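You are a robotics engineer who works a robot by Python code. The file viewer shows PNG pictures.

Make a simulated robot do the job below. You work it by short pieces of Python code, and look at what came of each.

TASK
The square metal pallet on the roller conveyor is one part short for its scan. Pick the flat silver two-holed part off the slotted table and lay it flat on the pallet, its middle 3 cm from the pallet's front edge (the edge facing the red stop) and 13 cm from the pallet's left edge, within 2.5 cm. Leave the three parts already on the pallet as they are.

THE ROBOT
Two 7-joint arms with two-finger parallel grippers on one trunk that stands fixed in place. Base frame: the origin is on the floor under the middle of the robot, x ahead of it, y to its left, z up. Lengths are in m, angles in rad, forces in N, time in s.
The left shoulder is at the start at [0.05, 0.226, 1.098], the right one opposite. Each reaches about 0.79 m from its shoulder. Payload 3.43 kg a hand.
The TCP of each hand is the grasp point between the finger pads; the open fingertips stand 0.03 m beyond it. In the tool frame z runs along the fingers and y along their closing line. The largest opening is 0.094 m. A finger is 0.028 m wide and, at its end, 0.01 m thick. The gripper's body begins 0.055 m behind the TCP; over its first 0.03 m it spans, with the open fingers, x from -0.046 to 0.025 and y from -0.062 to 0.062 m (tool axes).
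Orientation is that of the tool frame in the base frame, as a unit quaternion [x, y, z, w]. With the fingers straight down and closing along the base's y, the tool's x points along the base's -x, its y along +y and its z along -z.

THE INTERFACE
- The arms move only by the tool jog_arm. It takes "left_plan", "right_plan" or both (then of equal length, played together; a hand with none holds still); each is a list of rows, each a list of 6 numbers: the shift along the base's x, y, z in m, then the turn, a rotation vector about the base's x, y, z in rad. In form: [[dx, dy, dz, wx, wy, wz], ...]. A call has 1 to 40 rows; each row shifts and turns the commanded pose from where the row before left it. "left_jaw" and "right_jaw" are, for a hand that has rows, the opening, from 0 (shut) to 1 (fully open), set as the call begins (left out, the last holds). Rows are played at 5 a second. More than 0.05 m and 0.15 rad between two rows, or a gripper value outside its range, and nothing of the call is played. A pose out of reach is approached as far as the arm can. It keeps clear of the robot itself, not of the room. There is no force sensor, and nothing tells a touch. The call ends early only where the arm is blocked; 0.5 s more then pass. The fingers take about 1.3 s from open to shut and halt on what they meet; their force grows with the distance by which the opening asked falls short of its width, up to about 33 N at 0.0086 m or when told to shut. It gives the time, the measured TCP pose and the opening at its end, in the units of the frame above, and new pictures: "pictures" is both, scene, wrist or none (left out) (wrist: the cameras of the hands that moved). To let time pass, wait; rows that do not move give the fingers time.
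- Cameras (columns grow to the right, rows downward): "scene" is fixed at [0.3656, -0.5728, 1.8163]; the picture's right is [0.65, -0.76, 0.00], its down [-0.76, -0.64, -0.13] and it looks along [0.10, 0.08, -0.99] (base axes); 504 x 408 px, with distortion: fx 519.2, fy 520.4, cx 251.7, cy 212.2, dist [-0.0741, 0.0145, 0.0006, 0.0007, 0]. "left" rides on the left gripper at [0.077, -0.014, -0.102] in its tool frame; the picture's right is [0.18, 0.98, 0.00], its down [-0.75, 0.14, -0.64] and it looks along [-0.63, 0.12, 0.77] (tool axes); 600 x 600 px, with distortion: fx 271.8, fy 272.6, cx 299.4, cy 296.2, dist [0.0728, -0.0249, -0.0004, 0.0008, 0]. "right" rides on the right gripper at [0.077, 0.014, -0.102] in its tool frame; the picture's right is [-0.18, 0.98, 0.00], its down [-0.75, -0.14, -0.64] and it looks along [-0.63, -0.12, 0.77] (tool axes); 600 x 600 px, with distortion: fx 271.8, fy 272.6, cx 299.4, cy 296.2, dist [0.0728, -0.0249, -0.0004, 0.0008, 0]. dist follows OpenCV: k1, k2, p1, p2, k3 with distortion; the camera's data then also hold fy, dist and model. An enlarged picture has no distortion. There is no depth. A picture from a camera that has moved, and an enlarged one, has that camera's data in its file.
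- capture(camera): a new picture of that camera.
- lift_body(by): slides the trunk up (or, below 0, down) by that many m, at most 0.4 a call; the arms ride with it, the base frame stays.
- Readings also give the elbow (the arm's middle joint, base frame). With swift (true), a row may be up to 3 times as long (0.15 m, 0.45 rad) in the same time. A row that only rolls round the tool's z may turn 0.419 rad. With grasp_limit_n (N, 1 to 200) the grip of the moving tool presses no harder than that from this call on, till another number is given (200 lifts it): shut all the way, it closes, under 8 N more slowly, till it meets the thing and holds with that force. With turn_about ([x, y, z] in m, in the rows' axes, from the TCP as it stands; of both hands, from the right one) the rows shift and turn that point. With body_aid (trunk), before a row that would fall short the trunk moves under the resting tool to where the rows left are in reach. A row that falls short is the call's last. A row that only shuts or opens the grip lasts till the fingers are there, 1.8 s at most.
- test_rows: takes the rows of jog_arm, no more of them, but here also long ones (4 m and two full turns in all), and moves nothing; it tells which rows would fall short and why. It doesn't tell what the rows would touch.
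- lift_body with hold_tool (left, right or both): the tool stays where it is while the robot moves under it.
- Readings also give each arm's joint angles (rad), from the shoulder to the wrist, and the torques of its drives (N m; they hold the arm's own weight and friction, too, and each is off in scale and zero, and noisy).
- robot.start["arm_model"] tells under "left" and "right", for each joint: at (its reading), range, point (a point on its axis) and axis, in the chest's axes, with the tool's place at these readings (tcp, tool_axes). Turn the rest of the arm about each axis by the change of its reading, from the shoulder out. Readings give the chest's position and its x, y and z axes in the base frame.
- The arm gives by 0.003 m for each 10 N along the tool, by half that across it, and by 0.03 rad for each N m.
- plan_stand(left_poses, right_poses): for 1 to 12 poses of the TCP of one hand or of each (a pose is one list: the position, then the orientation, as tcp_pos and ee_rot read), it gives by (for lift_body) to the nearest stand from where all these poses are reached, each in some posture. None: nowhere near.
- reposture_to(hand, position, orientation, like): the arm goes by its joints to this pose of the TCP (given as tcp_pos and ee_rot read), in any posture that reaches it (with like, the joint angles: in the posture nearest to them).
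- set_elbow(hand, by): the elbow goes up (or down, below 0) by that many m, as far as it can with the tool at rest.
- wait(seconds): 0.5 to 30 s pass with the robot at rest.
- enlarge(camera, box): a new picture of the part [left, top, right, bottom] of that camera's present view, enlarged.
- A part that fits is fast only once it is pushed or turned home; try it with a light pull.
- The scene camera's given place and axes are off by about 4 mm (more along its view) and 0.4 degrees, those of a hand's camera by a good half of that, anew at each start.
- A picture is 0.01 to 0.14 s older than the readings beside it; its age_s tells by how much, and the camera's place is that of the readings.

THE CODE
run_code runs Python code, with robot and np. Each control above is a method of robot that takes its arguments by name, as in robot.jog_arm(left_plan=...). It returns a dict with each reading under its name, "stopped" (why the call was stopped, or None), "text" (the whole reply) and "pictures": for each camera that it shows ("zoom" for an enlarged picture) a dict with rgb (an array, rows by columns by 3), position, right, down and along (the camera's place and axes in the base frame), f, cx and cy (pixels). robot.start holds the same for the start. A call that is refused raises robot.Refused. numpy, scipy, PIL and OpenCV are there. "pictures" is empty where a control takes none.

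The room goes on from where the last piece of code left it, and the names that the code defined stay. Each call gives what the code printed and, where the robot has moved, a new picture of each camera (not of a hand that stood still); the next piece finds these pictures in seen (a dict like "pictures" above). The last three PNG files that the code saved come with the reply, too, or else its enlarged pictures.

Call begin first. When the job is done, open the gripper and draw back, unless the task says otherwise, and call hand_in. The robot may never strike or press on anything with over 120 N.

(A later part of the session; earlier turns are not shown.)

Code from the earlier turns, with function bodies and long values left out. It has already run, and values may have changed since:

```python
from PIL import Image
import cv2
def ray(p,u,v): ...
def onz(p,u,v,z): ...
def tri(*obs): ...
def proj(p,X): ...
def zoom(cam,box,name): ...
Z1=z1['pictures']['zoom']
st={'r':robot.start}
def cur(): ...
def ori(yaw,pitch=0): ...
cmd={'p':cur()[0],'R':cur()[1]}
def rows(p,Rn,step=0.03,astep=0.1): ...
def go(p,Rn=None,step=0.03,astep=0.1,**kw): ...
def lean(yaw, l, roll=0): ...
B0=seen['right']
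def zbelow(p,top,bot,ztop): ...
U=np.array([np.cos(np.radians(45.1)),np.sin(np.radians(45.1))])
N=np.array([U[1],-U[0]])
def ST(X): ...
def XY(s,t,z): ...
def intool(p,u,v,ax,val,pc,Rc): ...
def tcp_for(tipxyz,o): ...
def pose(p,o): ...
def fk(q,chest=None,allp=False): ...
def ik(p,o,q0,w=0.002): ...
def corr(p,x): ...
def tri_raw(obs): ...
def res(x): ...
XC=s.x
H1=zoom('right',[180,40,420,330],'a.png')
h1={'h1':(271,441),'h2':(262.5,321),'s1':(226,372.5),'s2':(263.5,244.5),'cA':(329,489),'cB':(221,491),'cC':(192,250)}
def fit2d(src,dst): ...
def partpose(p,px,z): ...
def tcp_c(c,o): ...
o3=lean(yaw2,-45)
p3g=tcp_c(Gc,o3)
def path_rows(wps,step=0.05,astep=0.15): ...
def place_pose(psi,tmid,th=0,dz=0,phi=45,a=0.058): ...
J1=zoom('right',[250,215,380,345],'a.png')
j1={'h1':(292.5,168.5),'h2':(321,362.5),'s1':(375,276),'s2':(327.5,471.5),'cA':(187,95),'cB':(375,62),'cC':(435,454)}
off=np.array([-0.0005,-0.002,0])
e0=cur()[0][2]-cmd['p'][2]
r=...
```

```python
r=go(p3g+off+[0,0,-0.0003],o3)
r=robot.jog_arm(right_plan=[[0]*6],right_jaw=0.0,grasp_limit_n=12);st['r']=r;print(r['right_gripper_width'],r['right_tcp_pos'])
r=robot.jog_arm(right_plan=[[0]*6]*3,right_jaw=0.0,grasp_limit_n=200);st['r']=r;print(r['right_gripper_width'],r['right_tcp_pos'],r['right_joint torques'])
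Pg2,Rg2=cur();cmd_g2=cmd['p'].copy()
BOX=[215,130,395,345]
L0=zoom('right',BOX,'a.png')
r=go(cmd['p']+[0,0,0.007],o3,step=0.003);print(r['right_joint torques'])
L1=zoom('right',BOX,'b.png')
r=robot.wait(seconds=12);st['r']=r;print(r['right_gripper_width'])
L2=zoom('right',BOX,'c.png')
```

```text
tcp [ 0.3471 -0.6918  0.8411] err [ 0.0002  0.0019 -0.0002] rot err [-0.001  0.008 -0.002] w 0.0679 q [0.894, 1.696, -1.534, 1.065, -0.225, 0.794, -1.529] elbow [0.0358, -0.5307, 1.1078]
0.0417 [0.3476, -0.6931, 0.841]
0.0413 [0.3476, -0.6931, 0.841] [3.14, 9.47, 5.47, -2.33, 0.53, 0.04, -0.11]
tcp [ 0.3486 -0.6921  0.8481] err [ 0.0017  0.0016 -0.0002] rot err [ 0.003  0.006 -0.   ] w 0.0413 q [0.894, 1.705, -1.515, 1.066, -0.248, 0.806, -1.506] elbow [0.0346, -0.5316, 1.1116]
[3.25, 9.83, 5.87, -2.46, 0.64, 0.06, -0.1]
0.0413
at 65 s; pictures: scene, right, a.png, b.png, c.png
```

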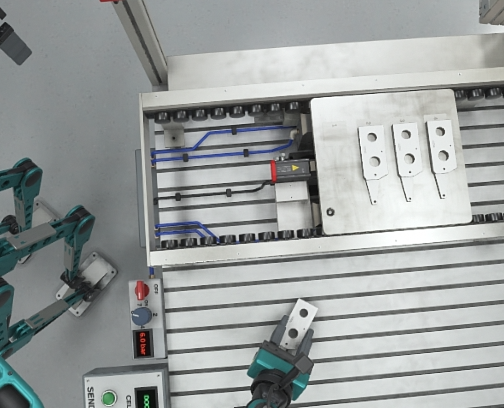

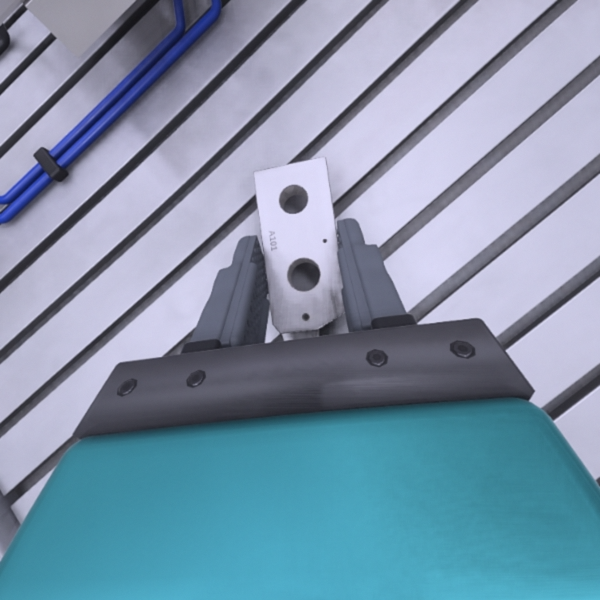

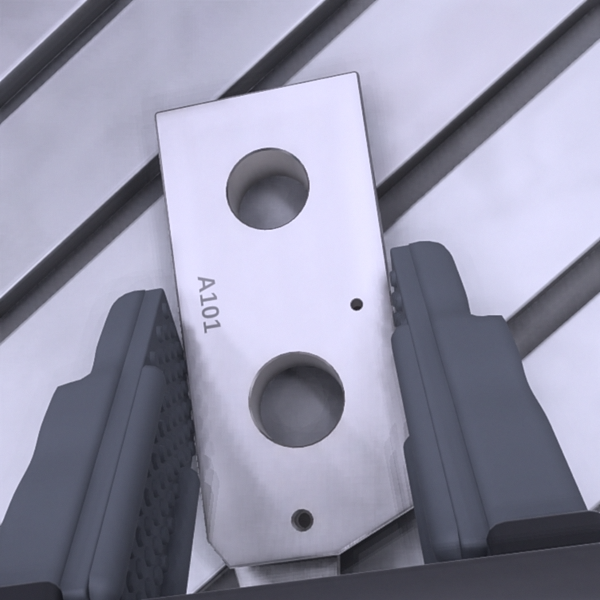

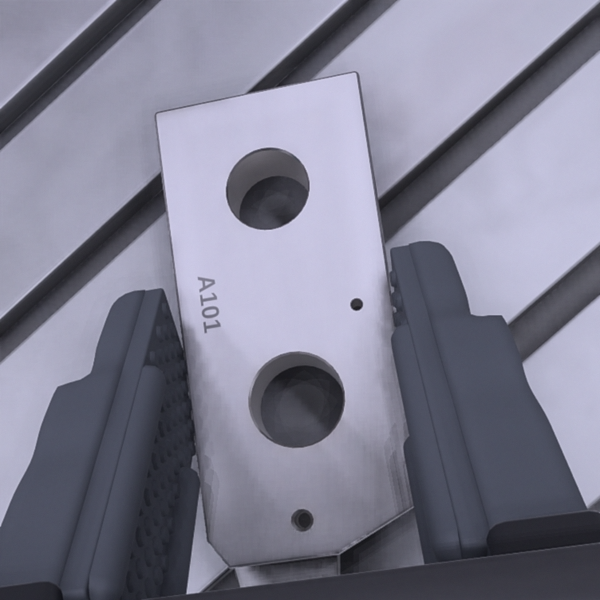

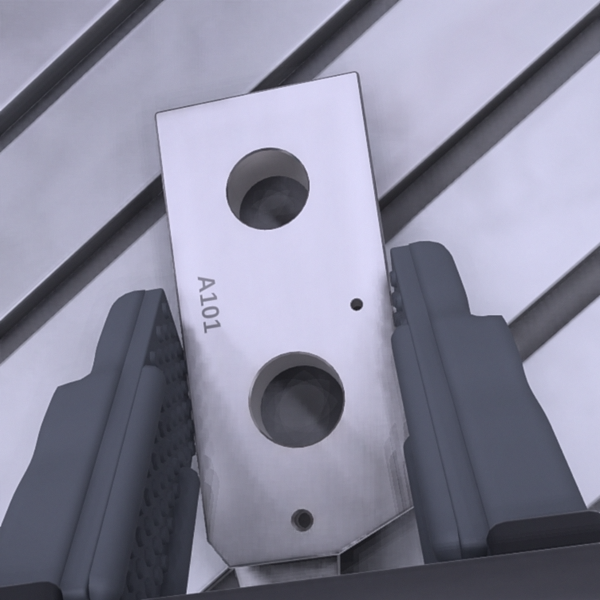

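```python
def shift(a,b):
    out=[]
    for (x,y) in [(268,188),(356,304),(302,520)]:
        T=cv2.cvtColor(a['rgb'],cv2.COLOR_RGB2GRAY)[y-14:y+14,x-14:x+14] if x!=268 else cv2.cvtColor(a['rgb'],cv2.COLOR_RGB2GRAY)[272:338,190:226]
        x0,y0=(x-14,y-14) if x!=268 else (190,272)
        S=cv2.cvtColor(b['rgb'],cv2.COLOR_RGB2GRAY)[y0-25:y0+T.shape[0]+25,x0-25:x0+T.shape[1]+25]
        m=cv2.matchTemplate(S,T,cv2.TM_CCOEFF_NORMED);_,v,_,l=cv2.minMaxLoc(m);out.append((l[0]-25,l[1]-25,round(v,2)))
    return out
r=robot.jog_arm(right_plan=[[0,0,0.01,0,0,0],[0,0,-0.01,0,0,0],[0]*6]*3);st['r']=r;print(r['right_gripper_width'],r['stopped'])
L3=zoom('right',BOX,'a.png');print(shift(L0,L3))
c1_=XY(-0.28,0.018,0.8175);c2_=XY(-0.28,0.018,0.975);c3_=XY(-0.02,0.02,0.975)
pp,op=place_pose(14,0.024)
rw,idx=path_rows([(tcp_c(c1_,o3),o3),(tcp_c(c2_,o3),o3),(tcp_c(c3_,o3),o3),(pp+[0,0,0.02],op),(pp,op)],0.03,0.1)
print(idx,robot.test_rows(right_plan=rw)['text'])
```

```text
0.0413 None
[(0, 0, 1.0), (0, 0, 1.0), (0, 0, 1.0)]
[3, 9, 18, 22, 23] every row is in reach
at 67 s; pictures: scene, a.png
```

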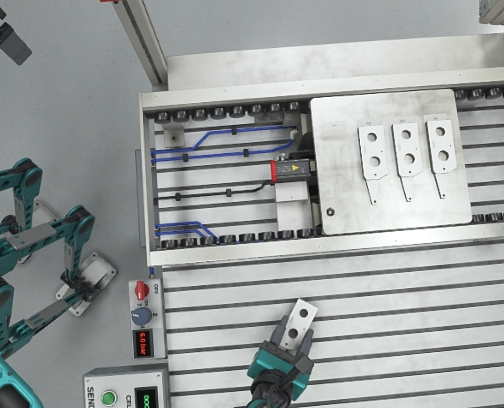

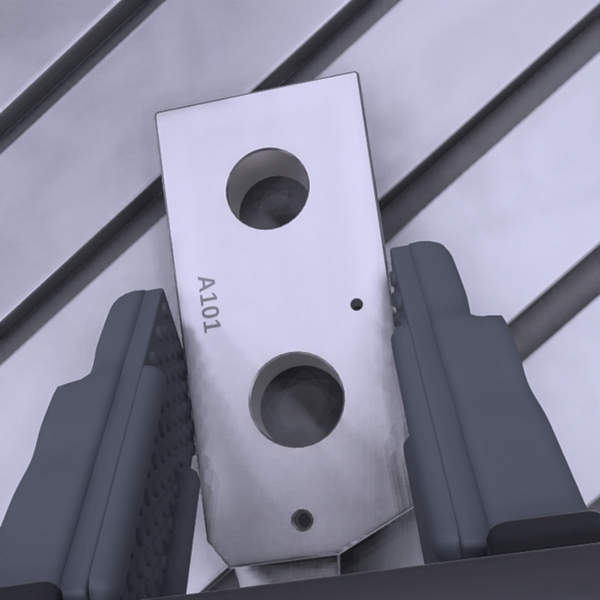

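```python
def held():
    w=st['r']['right_gripper_width'];assert 0.039<w<0.043 and not st['r']['stopped'],w
r=go(tcp_c(c1_,o3),o3,step=0.02);held()
r=go(tcp_c(c2_,o3),o3,step=0.02);held()
L3=zoom('right',BOX,'a.png');print(shift(L0,L3))
```

```text
tcp [ 0.4074 -0.7361  0.8479] err [ 0.0001 -0.0002 -0.0007] rot err [0.002 0.003 0.003] w 0.0413 q [1.014, 1.326, -1.379, 0.405, -0.483, 1.115, -1.475] elbow [0.1321, -0.5139, 1.0513]
tcp [ 0.4086 -0.7348  1.0056] err [ 0.0013  0.0011 -0.0005] rot err [ 0.004 -0.    -0.   ] w 0.0413 q [1.52, 1.443, -1.237, 0.572, -1.114, 1.354, -1.121] elbow [0.1058, -0.5245, 1.1015]
[(0, 0, 0.99), (0, 0, 0.99), (0, 0, 0.99)]
at 70 s; pictures: scene, right, a.png
```

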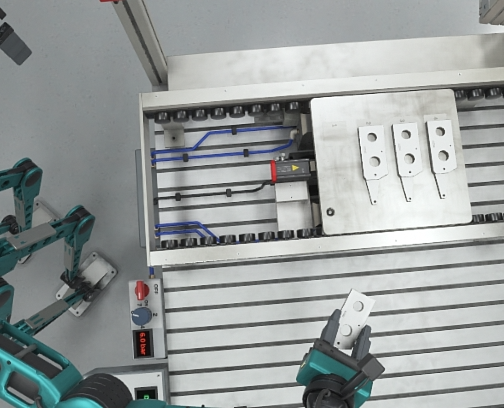

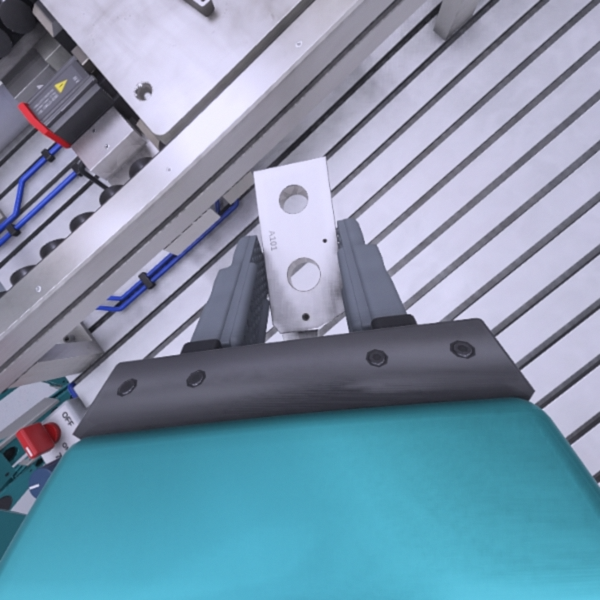

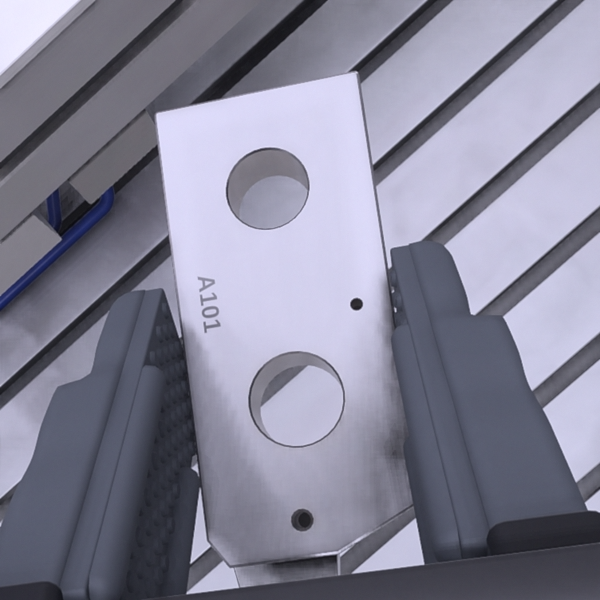

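```python
M0=seen['right']
r=go(tcp_c(c3_,o3),o3,step=0.02);held()
M1=robot.capture(camera='right')['pictures']['right']
pp,op=place_pose(15,0.024)
r=go(pp+[0,0,0.022],op,step=0.01,astep=0.05);held()
L3=zoom('right',BOX,'a.png');print(shift(L0,L3))
M2=zoom('right',[100,0,600,400],'b.png')
```

```text
tcp [ 0.5926 -0.5513  1.0046] err [ 0.0003  0.0018 -0.0015] rot err [0.002 0.001 0.003] w 0.0413 q [1.506, 1.189, -1.307, 0.995, -1.358, 1.018, -0.487] elbow [0.1802, -0.4993, 1.0945]
tcp [ 0.6088 -0.5491  1.0036] err [0.001  0.0022 0.0005] rot err [0.004 0.005 0.   ] w 0.0413 q [1.564, 0.922, -1.222, 0.428, -1.201, 1.318, -1.084] elbow [0.2465, -0.4552, 1.1035]
[(0, 0, 0.97), (0, 0, 1.0), (0, 0, 0.98)]
at 77 s; pictures: scene, right, a.png, b.png
```

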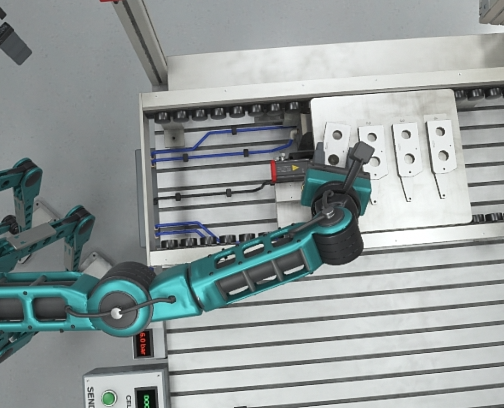

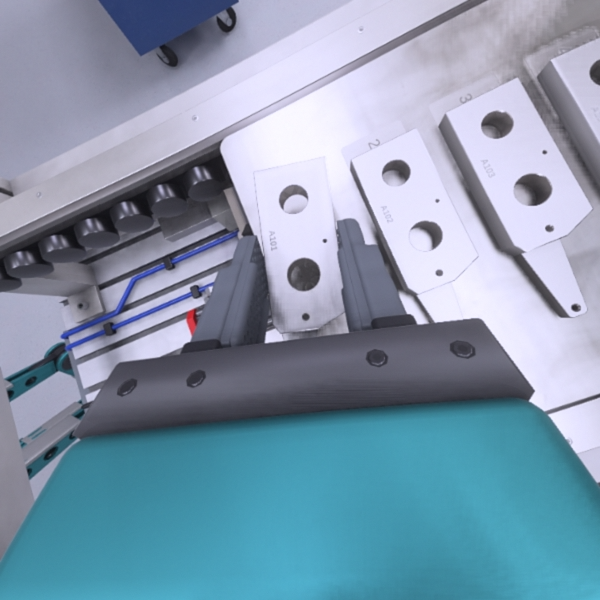

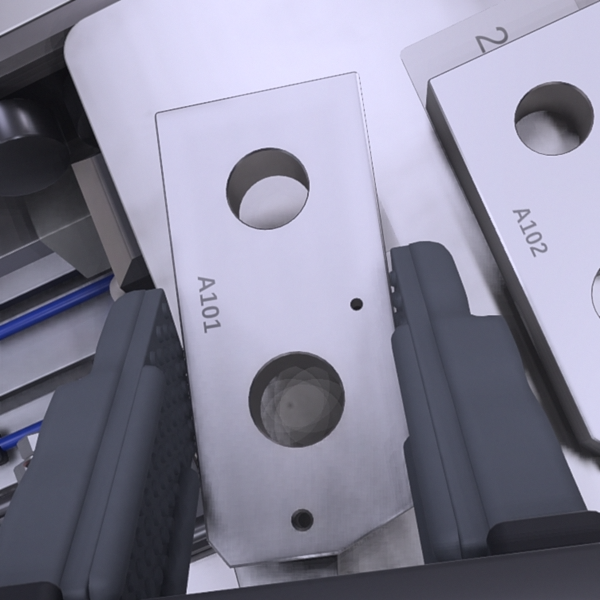

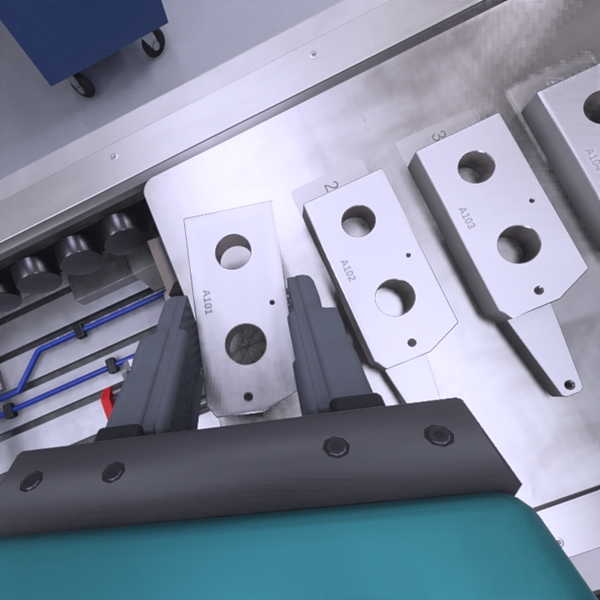

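```python
def solve_z(p,px,z0):
    z=z0
    for i in range(4):
        t,a,sc,e=partpose(p,px,z);h=p['position'][2]-z;z=p['position'][2]-h/sc
    t,a,sc,e=partpose(p,px,z);axx=np.array([np.cos(np.radians(a)),np.sin(np.radians(a))])
    return dict(z=round(z,4),blunt=ST([*t,z])[:2],mid=ST([*(t+0.0675*axx),z])[:2],psi=round(-134.9-a,1),e=round(e,4))
l0={'h1':(267.5,188.5),'h2':(296.5,399.5),'s1':(356.5,304),'s2':(302,520),'cA':(156,113),'cB':(357,72)}
print('on table',solve_z(L0,l0,0.82))
print('held',solve_z(L3,l0,0.98))
m2={'h1':(358.5,221),'h2':(395,298),'s1':(408.5,255),'s2':(412.5,342.5),'cA':(305,203),'cB':(382,168),'cC':(457,321)}
m3={'h1':(476.5,167),'h2':(519.5,244.5),'s1':(531.5,200.5),'s2':(539,290),'cA':(416,152),'cB':(498,113),'cC':(587,266)}
print('p2',solve_z(M2,m2,0.96));print('p3',solve_z(M2,m3,0.96))
for zz in (0.948,):
    print('front',[ST(onz(corr(L3,XC),u,v,zz)) for u,v in [(66,62),(100,150),(150,280)]])
    print('left',[ST(onz(corr(M2,XC),u,v,zz)) for u,v in [(160,174),(250,128),(400,55)]])
```

```text
on table {'z': np.float64(0.8196), 'blunt': array([-0.2405, -0.0221]), 'mid': array([-0.2966, -0.0596]), 'psi': np.float64(33.8), 'e': np.float64(0.0004)}
held {'z': np.float64(0.9819), 'blunt': array([0.0563, 0.0399]), 'mid': array([-0.0089,  0.0222]), 'psi': np.float64(15.2), 'e': np.float64(0.0003)}
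p2 {'z': np.float64(0.9593), 'blunt': array([0.0545, 0.099 ]), 'mid': array([-0.013,  0.098]), 'psi': np.float64(0.8), 'e': np.float64(0.0006)}
p3 {'z': np.float64(0.9589), 'blunt': array([0.0546, 0.1583]), 'mid': array([-0.0129,  0.1587]), 'psi': np.float64(-0.3), 'e': np.float64(0.0004)}
front [array([1.064e-01, 9.000e-04, 9.480e-01]), array([8.07e-02, 6.00e-04, 9.48e-01]), array([4.40e-02, 1.00e-04, 9.48e-01])]
left [array([0.1149, 0.0142, 0.948 ]), array([0.1154, 0.0718, 0.948 ]), array([0.1142, 0.1599, 0.948 ])]
at 77 s; pictures: none, as the robot has not moved
```

```python
X,e=tri((corr(B0,XC),315.5,190),(corr(M0,XC),61,88));print('stop label',ST(X),e)
Pn,Rn_=cur();ztouch=Pn[2]-0.0226;print(ztouch)
pp2=cmd['p']+np.r_[-0.005*U+0.001*N,0]
pp2[2]=ztouch+0.004
r=go(pp2,op,step=0.005);held()
N1=zoom('right',[100,0,600,400],'b.png');L3=zoom('right',BOX,'a.png');print(shift(L0,L3));print(solve_z(L3,l0,0.96),r['right_joint torques'])
```

```text
stop label [-0.003  -0.0351  0.9261] [0.0012, 0.0012]
0.9810000000000001
tcp [ 0.6049 -0.5536  0.9851] err [-0.0001  0.002   0.0001] rot err [ 0.005  0.005 -0.002] w 0.0413 q [1.517, 0.939, -1.21, 0.44, -1.182, 1.292, -1.105] elbow [0.2461, -0.4589, 1.0977]
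[(0, 0, 0.97), (0, 0, 1.0), (0, 0, 0.99)]
{'z': np.float64(0.9644), 'blunt': array([0.0494, 0.0423]), 'mid': array([-0.0157,  0.0244]), 'psi': np.float64(15.4), 'e': np.float64(0.0003)} [14.16, 0.83, 4.18, 1.12, 0.77, -0.26, -0.15]
at 78 s; pictures: scene, right, b.png, a.png
```

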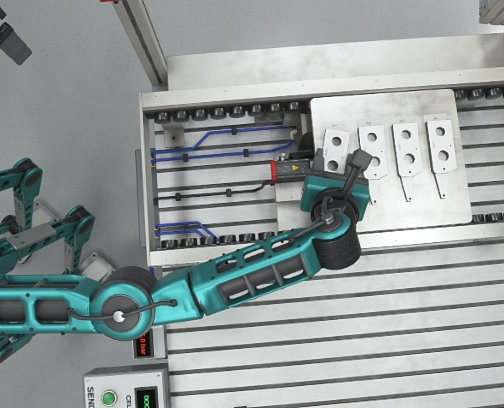

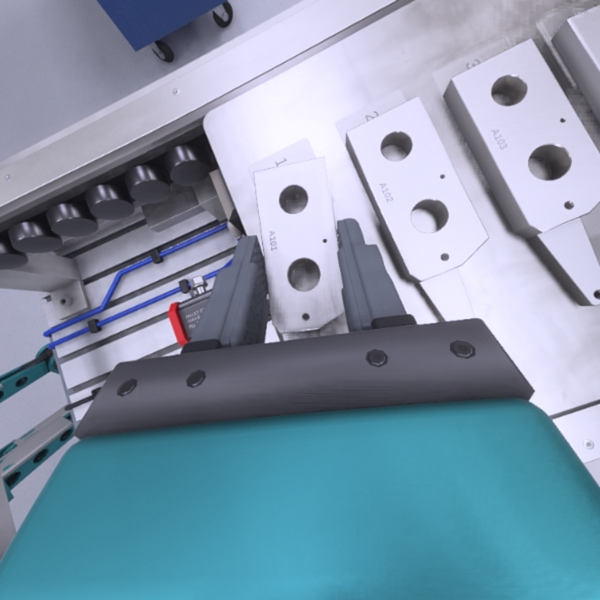

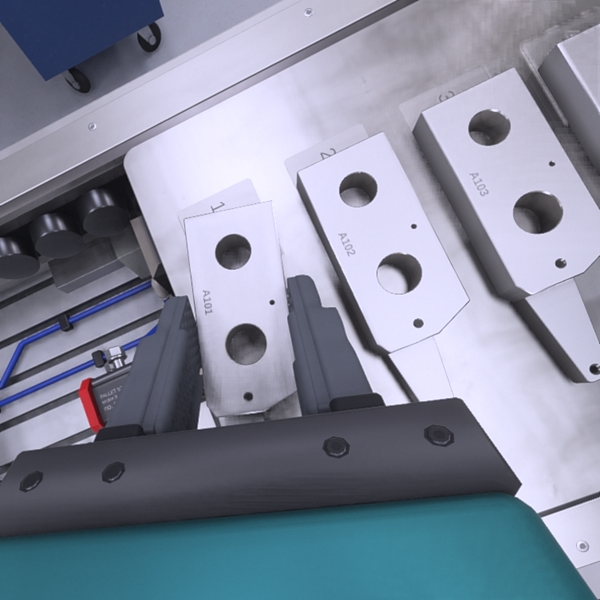

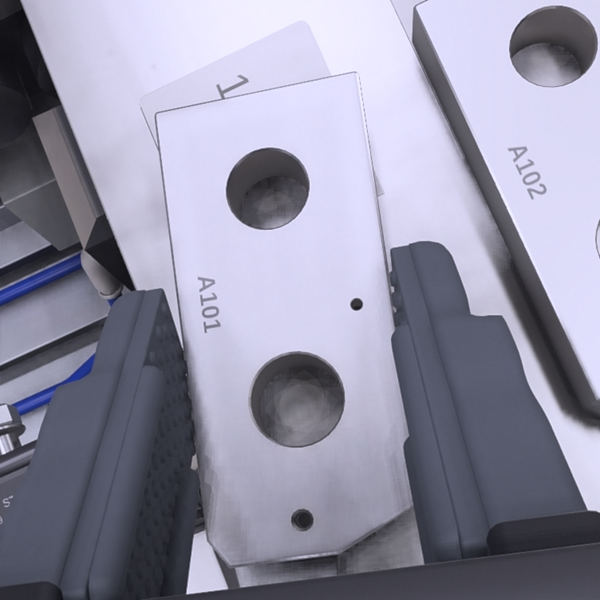

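```python
for dz in (0.002,0.0008,-0.0004,-0.0016,-0.0028):
    pp2[2]=ztouch+dz
    r=go(pp2,op);held();print(dz,r['right_joint torques'])
    if cur()[0][2]-pp2[2]>0.0011: break
L3=zoom('right',BOX,'a.png');print(shift(L0,L3));print(solve_z(L3,l0,0.96))
```

```text
tcp [ 0.6061 -0.553   0.9834] err [0.0011 0.0026 0.0004] rot err [0.007 0.007 0.004] w 0.0413 q [1.511, 0.937, -1.208, 0.438, -1.18, 1.29, -1.108] elbow [0.2426, -0.4593, 1.0936]
0.002 [12.8, 0.75, 3.91, 1.6, 0.86, -0.41, -0.06]
tcp [ 0.6064 -0.5543  0.9817] err [ 0.0014  0.0013 -0.0001] rot err [0.007 0.007 0.004] w 0.0413 q [1.51, 0.935, -1.208, 0.436, -1.178, 1.288, -1.112] elbow [0.2426, -0.4593, 1.0936]
0.0008 [13.58, 1.2, 4.11, 1.83, 0.8, -0.4, -0.11]
tcp [ 0.6063 -0.5543  0.9817] err [0.0013 0.0013 0.0011] rot err [0.006 0.005 0.001] w 0.0413 q [1.508, 0.935, -1.208, 0.436, -1.178, 1.286, -1.112] elbow [0.2466, -0.4597, 1.0913]
-0.0004 [11.99, 0.33, 3.29, 0.96, 0.52, -0.19, -0.11]
tcp [ 0.6062 -0.5541  0.9817] err [0.0012 0.0015 0.0023] rot err [ 0.003  0.004 -0.   ] w 0.0413 q [1.508, 0.935, -1.208, 0.436, -1.18, 1.286, -1.112] elbow [0.2466, -0.4597, 1.0913]
-0.0016 [10.16, 0.71, 2.68, 1.1, 0.36, 0.2, -0.09]
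[(0, 0, 0.96), (0, 0, 1.0), (0, 0, 0.99)]
{'z': np.float64(0.9606), 'blunt': array([0.0498, 0.0421]), 'mid': array([-0.0153,  0.0242]), 'psi': np.float64(15.3), 'e': np.float64(0.0003)}
at 80 s; pictures: scene, right, a.png
```

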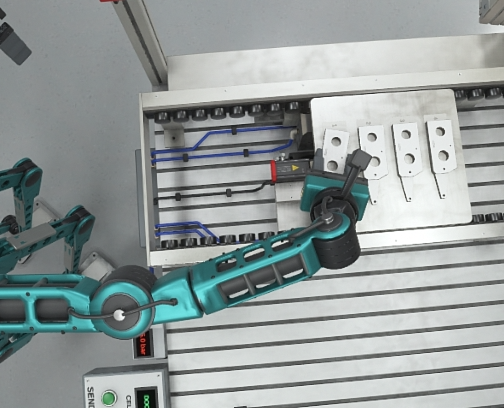

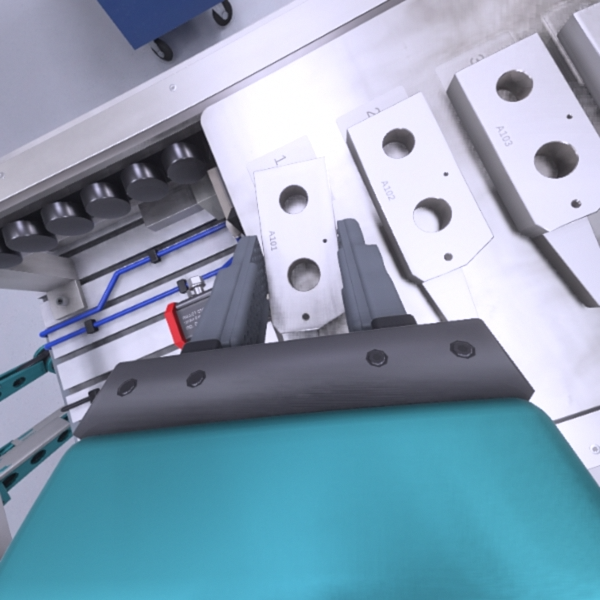

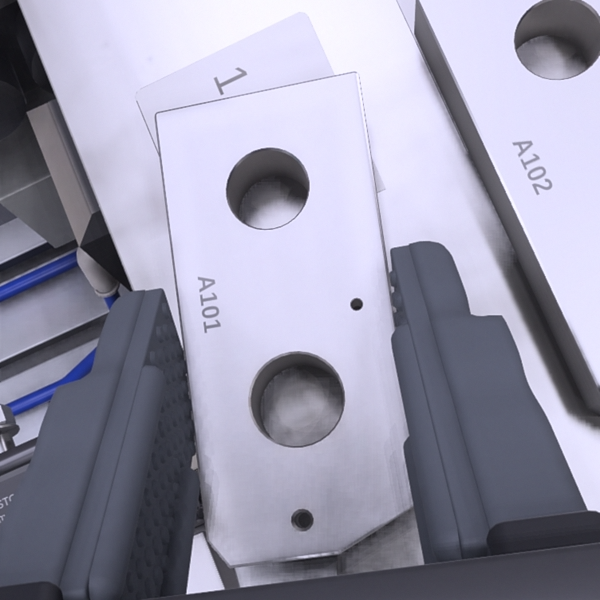

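```python
ZT=0.9817
pp2[2]=ZT-0.0002
r=go(pp2,op)
r=robot.jog_arm(right_plan=[[0]*6],right_jaw=0.56);st['r']=r;print(r['right_gripper_width'],r['right_tcp_pos'])
r=go(pp2+[0,0,0.028],op,step=0.007)
r=go(pp2+np.r_[-0.045*U-0.01*N,0.05],op,step=0.015)
O1=zoom('right',[150,60,450,360],'a.png')
```

```text
tcp [ 0.606  -0.5542  0.9817] err [0.001  0.0014 0.0002] rot err [ 0.003  0.005 -0.002] w 0.0413 q [1.508, 0.937, -1.208, 0.442, -1.18, 1.286, -1.108] elbow [0.2447, -0.4562, 1.0915]
0.053 [0.6059, -0.554, 0.9817]
tcp [ 0.6051 -0.5523  1.0088] err [ 0.0001  0.0033 -0.0007] rot err [-0.001  0.001 -0.   ] w 0.053 q [1.578, 0.93, -1.22, 0.429, -1.213, 1.325, -1.084] elbow [0.249, -0.4555, 1.1105]
tcp [ 0.5666 -0.5772  1.0308] err [ 0.0005  0.0032 -0.0007] rot err [-0.001  0.001 -0.   ] w 0.053 q [1.593, 1.077, -1.21, 0.585, -1.215, 1.377, -1.042] elbow [0.2098, -0.4839, 1.1088]
at 84 s; pictures: scene, right, a.png
```

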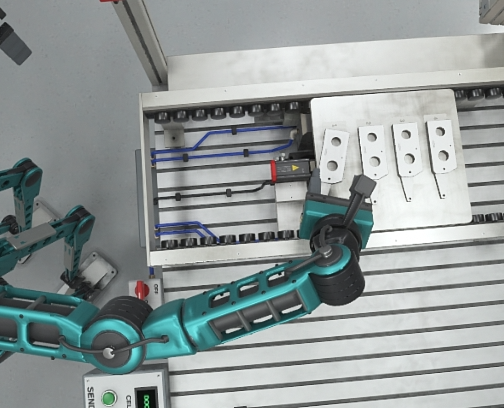

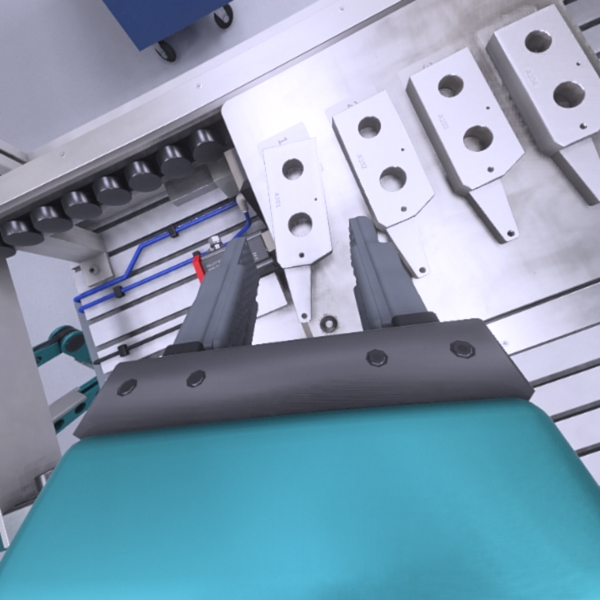

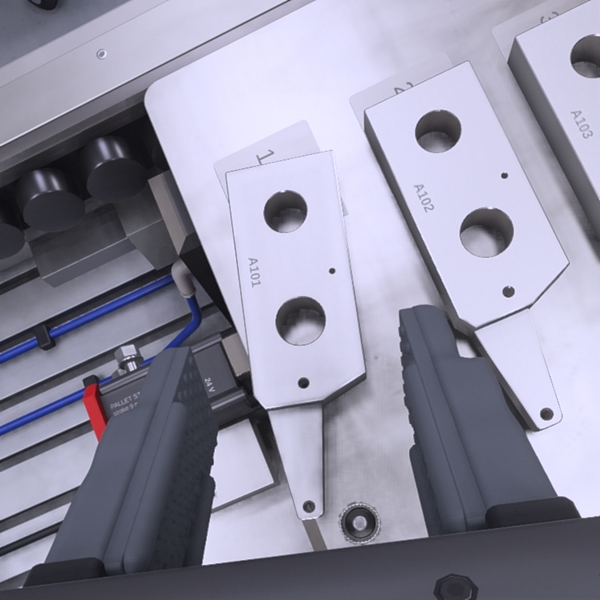

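```python
o1p={'h1':(286,212),'h2':(301,321.5),'s1':(332,271),'s2':(303.5,383),'cA':(226,172),'cB':(332,150),'cC':(366,375)}
print(solve_z(O1,o1p,0.96))
print('tail',[ST(onz(corr(O1,XC),u,v,0.956)) for u,v in [(268,410),(299,516),(323,514),(323,403)]])
on=lean(-134.9-10,-45)
def nud(s_,t_,h):
    p_=tcp_c(XY(s_,t_,0),on);p_[2]=ZT+h;return p_
rw,idx=path_rows([(nud(-0.067,-0.026,0.04),on),(nud(-0.067,-0.026,0.0015),on),(nud(-0.067,0.015,0.0015),on)],0.02,0.1)
t=robot.test_rows(right_plan=rw)['text'];print(t);assert t.startswith('every')
r=go(nud(-0.067,-0.026,0.04),on,step=0.015)
r=robot.jog_arm(right_plan=[[0]*6],right_jaw=0.0);st['r']=r
r=go(nud(-0.067,-0.026,0.012),on,step=0.008)
O2=zoom('right',[170,90,450,370],'a.png')
```

```text
{'z': np.float64(0.962), 'blunt': array([0.049 , 0.0421]), 'mid': array([-0.0161,  0.0241]), 'psi': np.float64(15.5), 'e': np.float64(0.0008)}
tail [array([-0.0354,  0.0017,  0.956 ]), array([-0.0765, -0.0027,  0.956 ]), array([-0.0792,  0.0057,  0.956 ]), array([-0.0414,  0.0217,  0.956 ])]
every row is in reach
tcp [ 0.5283 -0.5545  1.022 ] err [-0.      0.0036  0.0003] rot err [-0.001  0.003  0.003] w 0.053 q [1.482, 1.272, -1.187, 0.932, -1.127, 1.344, -0.984] elbow [0.1603, -0.5099, 1.0964]
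tcp [ 0.5294 -0.5564  0.9933] err [ 0.0011  0.0017 -0.0004] rot err [0.002 0.002 0.002] w 0.0 q [1.405, 1.281, -1.19, 0.941, -1.084, 1.283, -1.025] elbow [0.1539, -0.5123, 1.087]
at 88 s; pictures: scene, right, a.png
```

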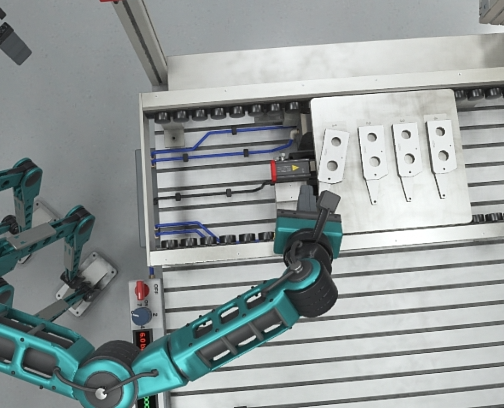

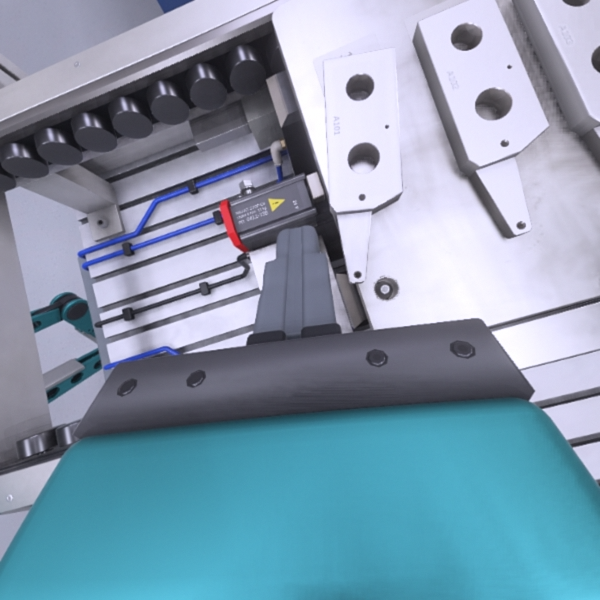

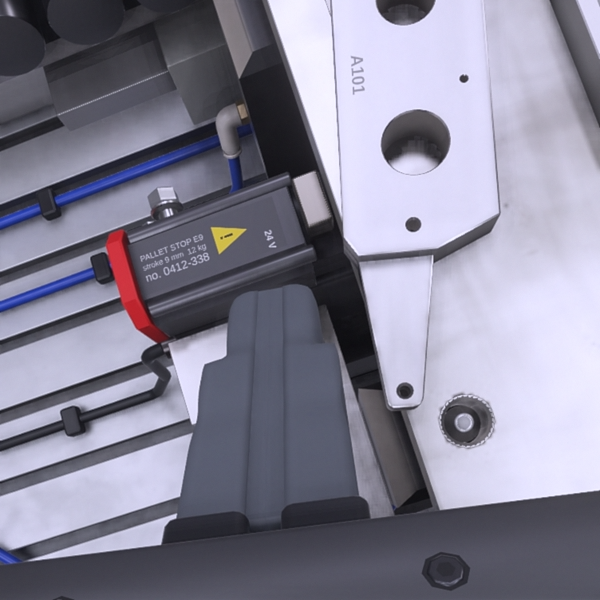

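```python
r=go(nud(-0.067,-0.026,0.002),on,step=0.004)
r=go(nud(-0.067,-0.012,0.002),on,step=0.003);print(r['right_joint torques'])
r=go(nud(-0.067,0.001,0.002),on,step=0.002);print(r['right_joint torques'])
O3=zoom('right',[170,30,450,330],'a.png')
```

```text
tcp [ 0.5293 -0.5546  0.9834] err [ 0.001   0.0035 -0.0003] rot err [-0.001  0.003  0.003] w 0.0 q [1.375, 1.285, -1.192, 0.944, -1.068, 1.26, -1.042] elbow [0.1532, -0.5127, 1.0845]
tcp [ 0.5397 -0.5649  0.9832] err [ 0.0014  0.0031 -0.0005] rot err [0.001 0.004 0.004] w 0.0 q [1.403, 1.216, -1.187, 0.813, -1.086, 1.304, -1.093] elbow [0.173, -0.5041, 1.085]
[10.75, 2.29, 5.27, 0.75, 0.52, -0.33, -0.12]
tcp [ 0.5468 -0.5741  0.9848] err [-0.0007  0.0031  0.0011] rot err [0.    0.002 0.001] w 0.0 q [1.44, 1.15, -1.183, 0.677, -1.107, 1.349, -1.15] elbow [0.1899, -0.4957, 1.0857]
[11.34, 1.64, 4.82, 0.64, 0.63, -0.26, -0.13]
at 92 s; pictures: scene, right, a.png
```

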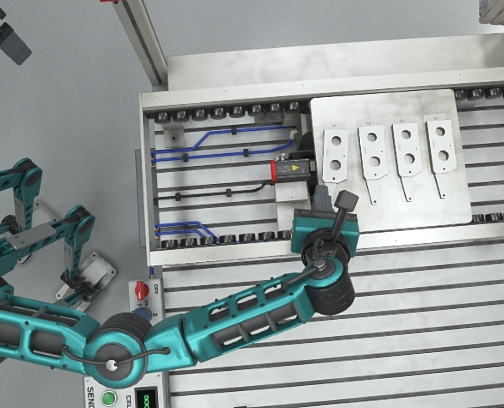

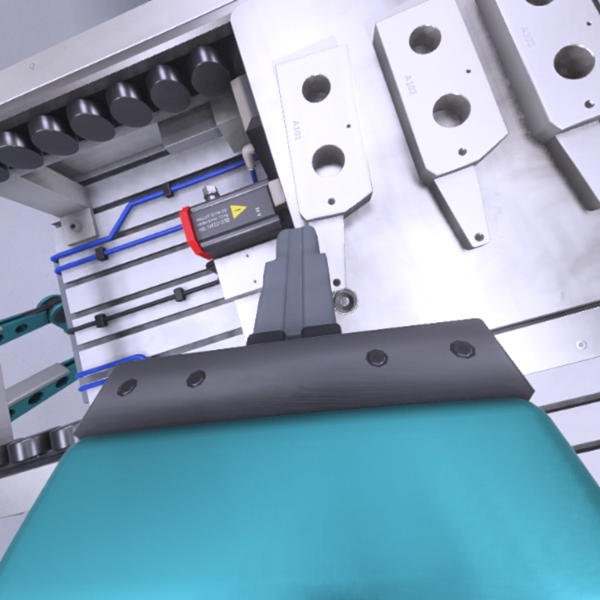

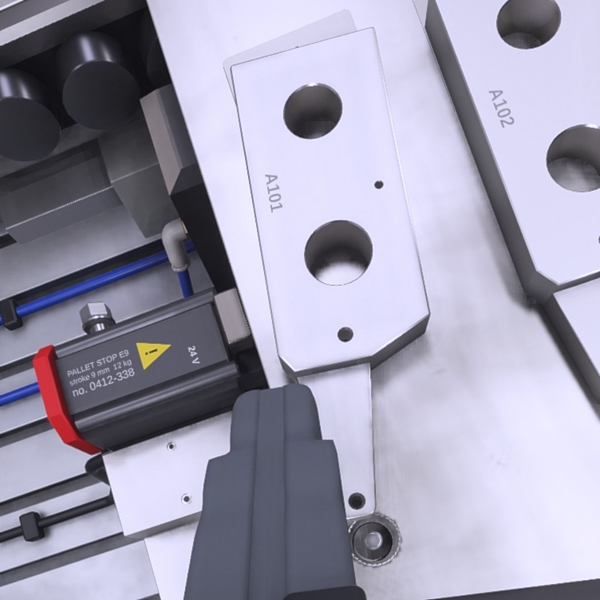

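```python
o3p={'h1':(313,110.5),'h2':(338.5,253),'s1':(378.5,184.5),'s2':(345,334),'cA':(231,65),'cB':(374,27),'cC':(430,315)}
sres=solve_z(O3,o3p,0.96);print(sres)
dt=0.075*np.radians(sres['psi'])*0.95;print(dt)
assert 0<dt<0.014
r=go(nud(-0.067,0.001+dt,0.0018),on,step=0.002);print(r['right_joint torques'])
O4=zoom('right',[170,30,450,330],'a.png')
```

```text
{'z': np.float64(0.9611), 'blunt': array([0.0527, 0.0406]), 'mid': array([-0.014 ,  0.0304]), 'psi': np.float64(8.7), 'e': np.float64(0.0003)}
0.010818859700799849
tcp [ 0.5554 -0.5836  0.9847] err [0.0003 0.0012 0.0012] rot err [-0.     0.004  0.002] w 0.0 q [1.484, 1.07, -1.187, 0.513, -1.131, 1.395, -1.22] elbow [0.2147, -0.4814, 1.0926]
[11.36, 1.31, 4.05, 1.32, 0.62, -0.22, -0.15]
at 93 s; pictures: scene, right, a.png
```

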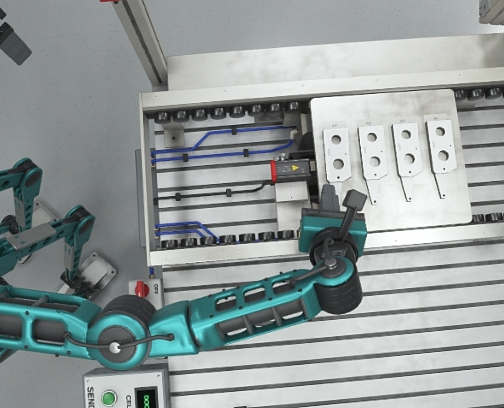

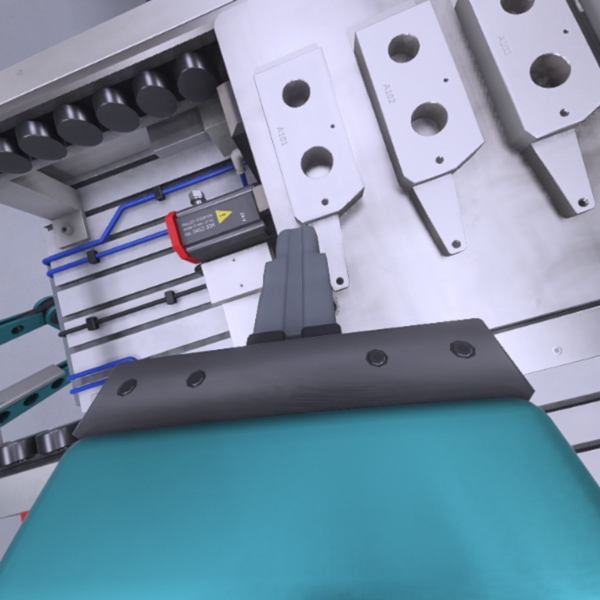

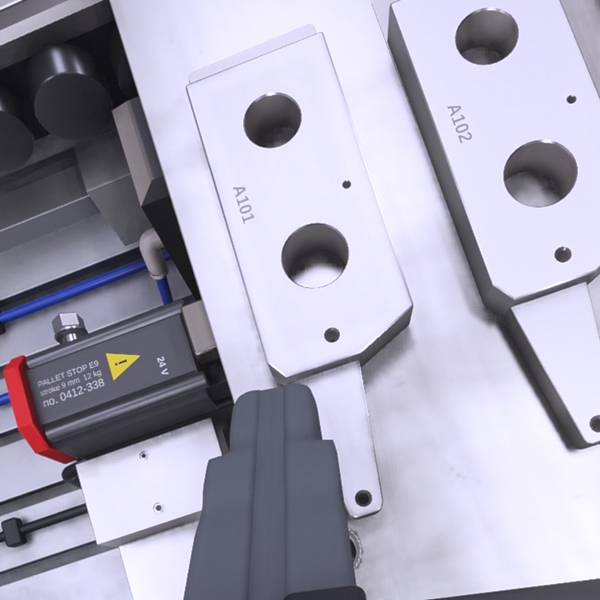

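```python
o4p={'h1':(272.5,120),'h2':(315,255.5),'s1':(346.5,184.5),'s2':(332,335),'cA':(187,85),'cB':(322,32),'cC':(412,305)}
print('part',solve_z(O4,o4p,0.96))
print('front',[ST(onz(corr(O4,XC),u,v,0.9485)) for u,v in [(112,10),(175,205),(235,390)]])
r=go(nud(-0.067,0.0,0.003),on,step=0.004)
r=go(nud(-0.067,-0.01,0.07),on,step=0.015)
pr=np.array([0.38,-0.60,1.10])
t=robot.test_rows(right_plan=rows(pr,on))['text'];print(t);assert t.startswith('every')
r=go(pr,on,right_jaw=1.0)
r=robot.wait(seconds=2);st['r']=r;print(r['right_gripper_width'])
ZF=zoom('scene',[290,75,490,245],'a.png')
Image.fromarray(Z1['rgb']).save('b.png')
ZG=zoom('scene',[0,0,504,408],'c.png')
```

```text
part {'z': np.float64(0.9608), 'blunt': array([0.0553, 0.0379]), 'mid': array([-0.0122,  0.0359]), 'psi': np.float64(1.7), 'e': np.float64(0.0003)}
front [array([0.1032, 0.0016, 0.9485]), array([0.0314, 0.0021, 0.9485]), array([-0.0314,  0.0027,  0.9485])]
tcp [ 0.5467 -0.5743  0.9843] err [-0.0001  0.0022 -0.0004] rot err [-0.003  0.003  0.003] w 0.0 q [1.438, 1.154, -1.18, 0.688, -1.11, 1.347, -1.143] elbow [0.1869, -0.496, 1.0873]
tcp [ 0.5409 -0.5677  1.0528] err [0.0012 0.0017 0.0011] rot err [-0.     0.004  0.002] w 0.0 q [1.599, 1.161, -1.173, 0.724, -1.206, 1.461, -1.03] elbow [0.1883, -0.4976, 1.1089]
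every row is in reach
tcp [ 0.3807 -0.5982  1.0998] err [ 0.0007  0.0018 -0.0002] rot err [-0.005  0.002  0.002] w 0.0939 q [1.581, 1.632, -1.077, 1.178, -1.094, 1.611, -0.937] elbow [0.0487, -0.5304, 1.1091]
0.0939
at 99 s; pictures: scene, right, a.png, b.png, c.png
```

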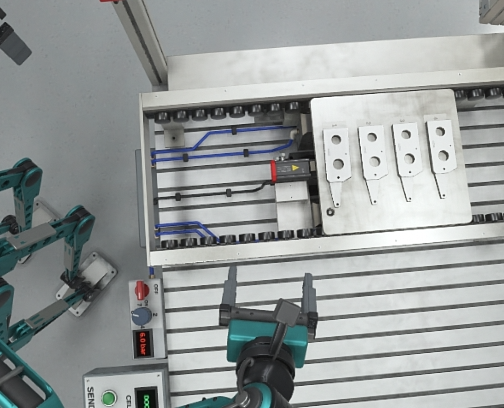

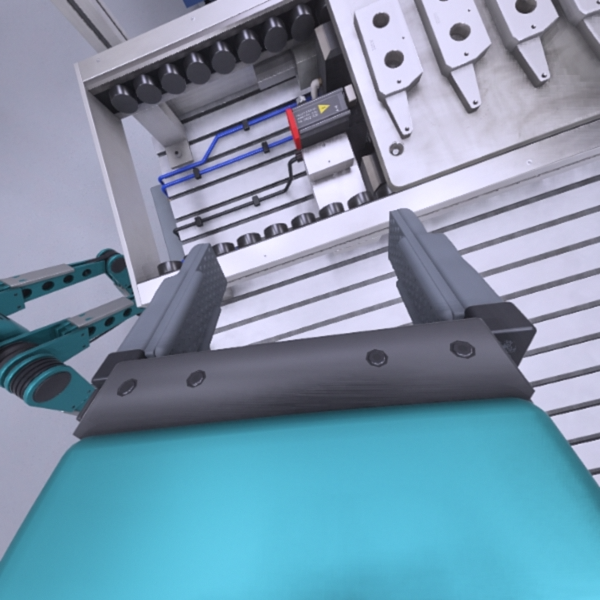

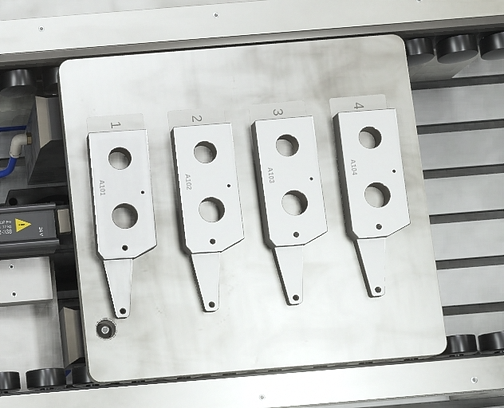

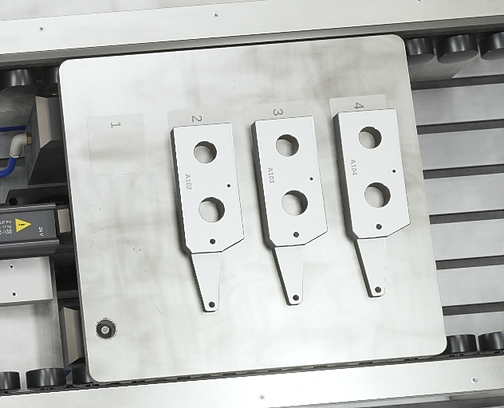

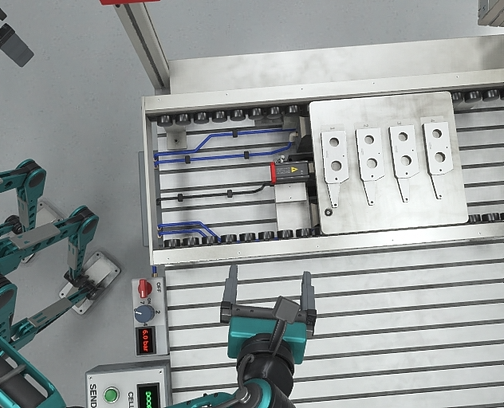

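```python
def dline(P,a,b):
    d=(b-a)[:2];d/=np.linalg.norm(d);v=(P-a)[:2];return abs(d[0]*v[1]-d[1]*v[0])
bl=onz(ZF,118,129.5,0.96);hh1=onz(ZF,119.5,158.5,0.96);hh2=onz(ZF,125,216,0.96);axx=(hh2-hh1)/np.linalg.norm(hh2-hh1);mid=bl+0.0675*axx
print('front',dline(mid,onz(ZF,59,75,0.948),onz(ZF,88,365,0.948)),'left',dline(mid,onz(ZF,75,58,0.948),onz(ZF,390,34,0.948)))
g=lambda p:cv2.cvtColor(p['rgb'],cv2.COLOR_RGB2GRAY)
for nm,(x0,y0,x1,y1) in {'A102':(165,115,250,315),'A103':(248,110,332,310),'A104':(328,100,415,300),'bush':(92,322,120,345)}.items():
    m=cv2.matchTemplate(g(ZF)[y0-6:y1+6,x0-6:x1+6],g(Z1)[y0:y1,x0:x1],cv2.TM_CCOEFF_NORMED);_,v,_,l=cv2.minMaxLoc(m);print(nm,l[0]-6,l[1]-6,round(v,3))
ZH=zoom('scene',[60,260,260,408],'a.png')
```

```text
front 0.036005012114632896 left 0.12733593151083747
A102 0 0 0.999
A103 0 0 0.999
A104 0 0 0.999
bush 0 0 0.999
at 99 s; pictures: a.png
```

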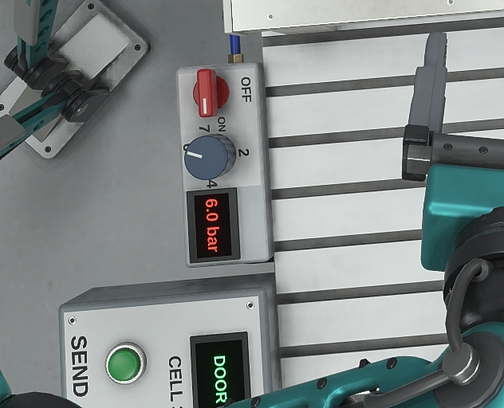

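Request:
hand_in()

```text
Handed in.
```

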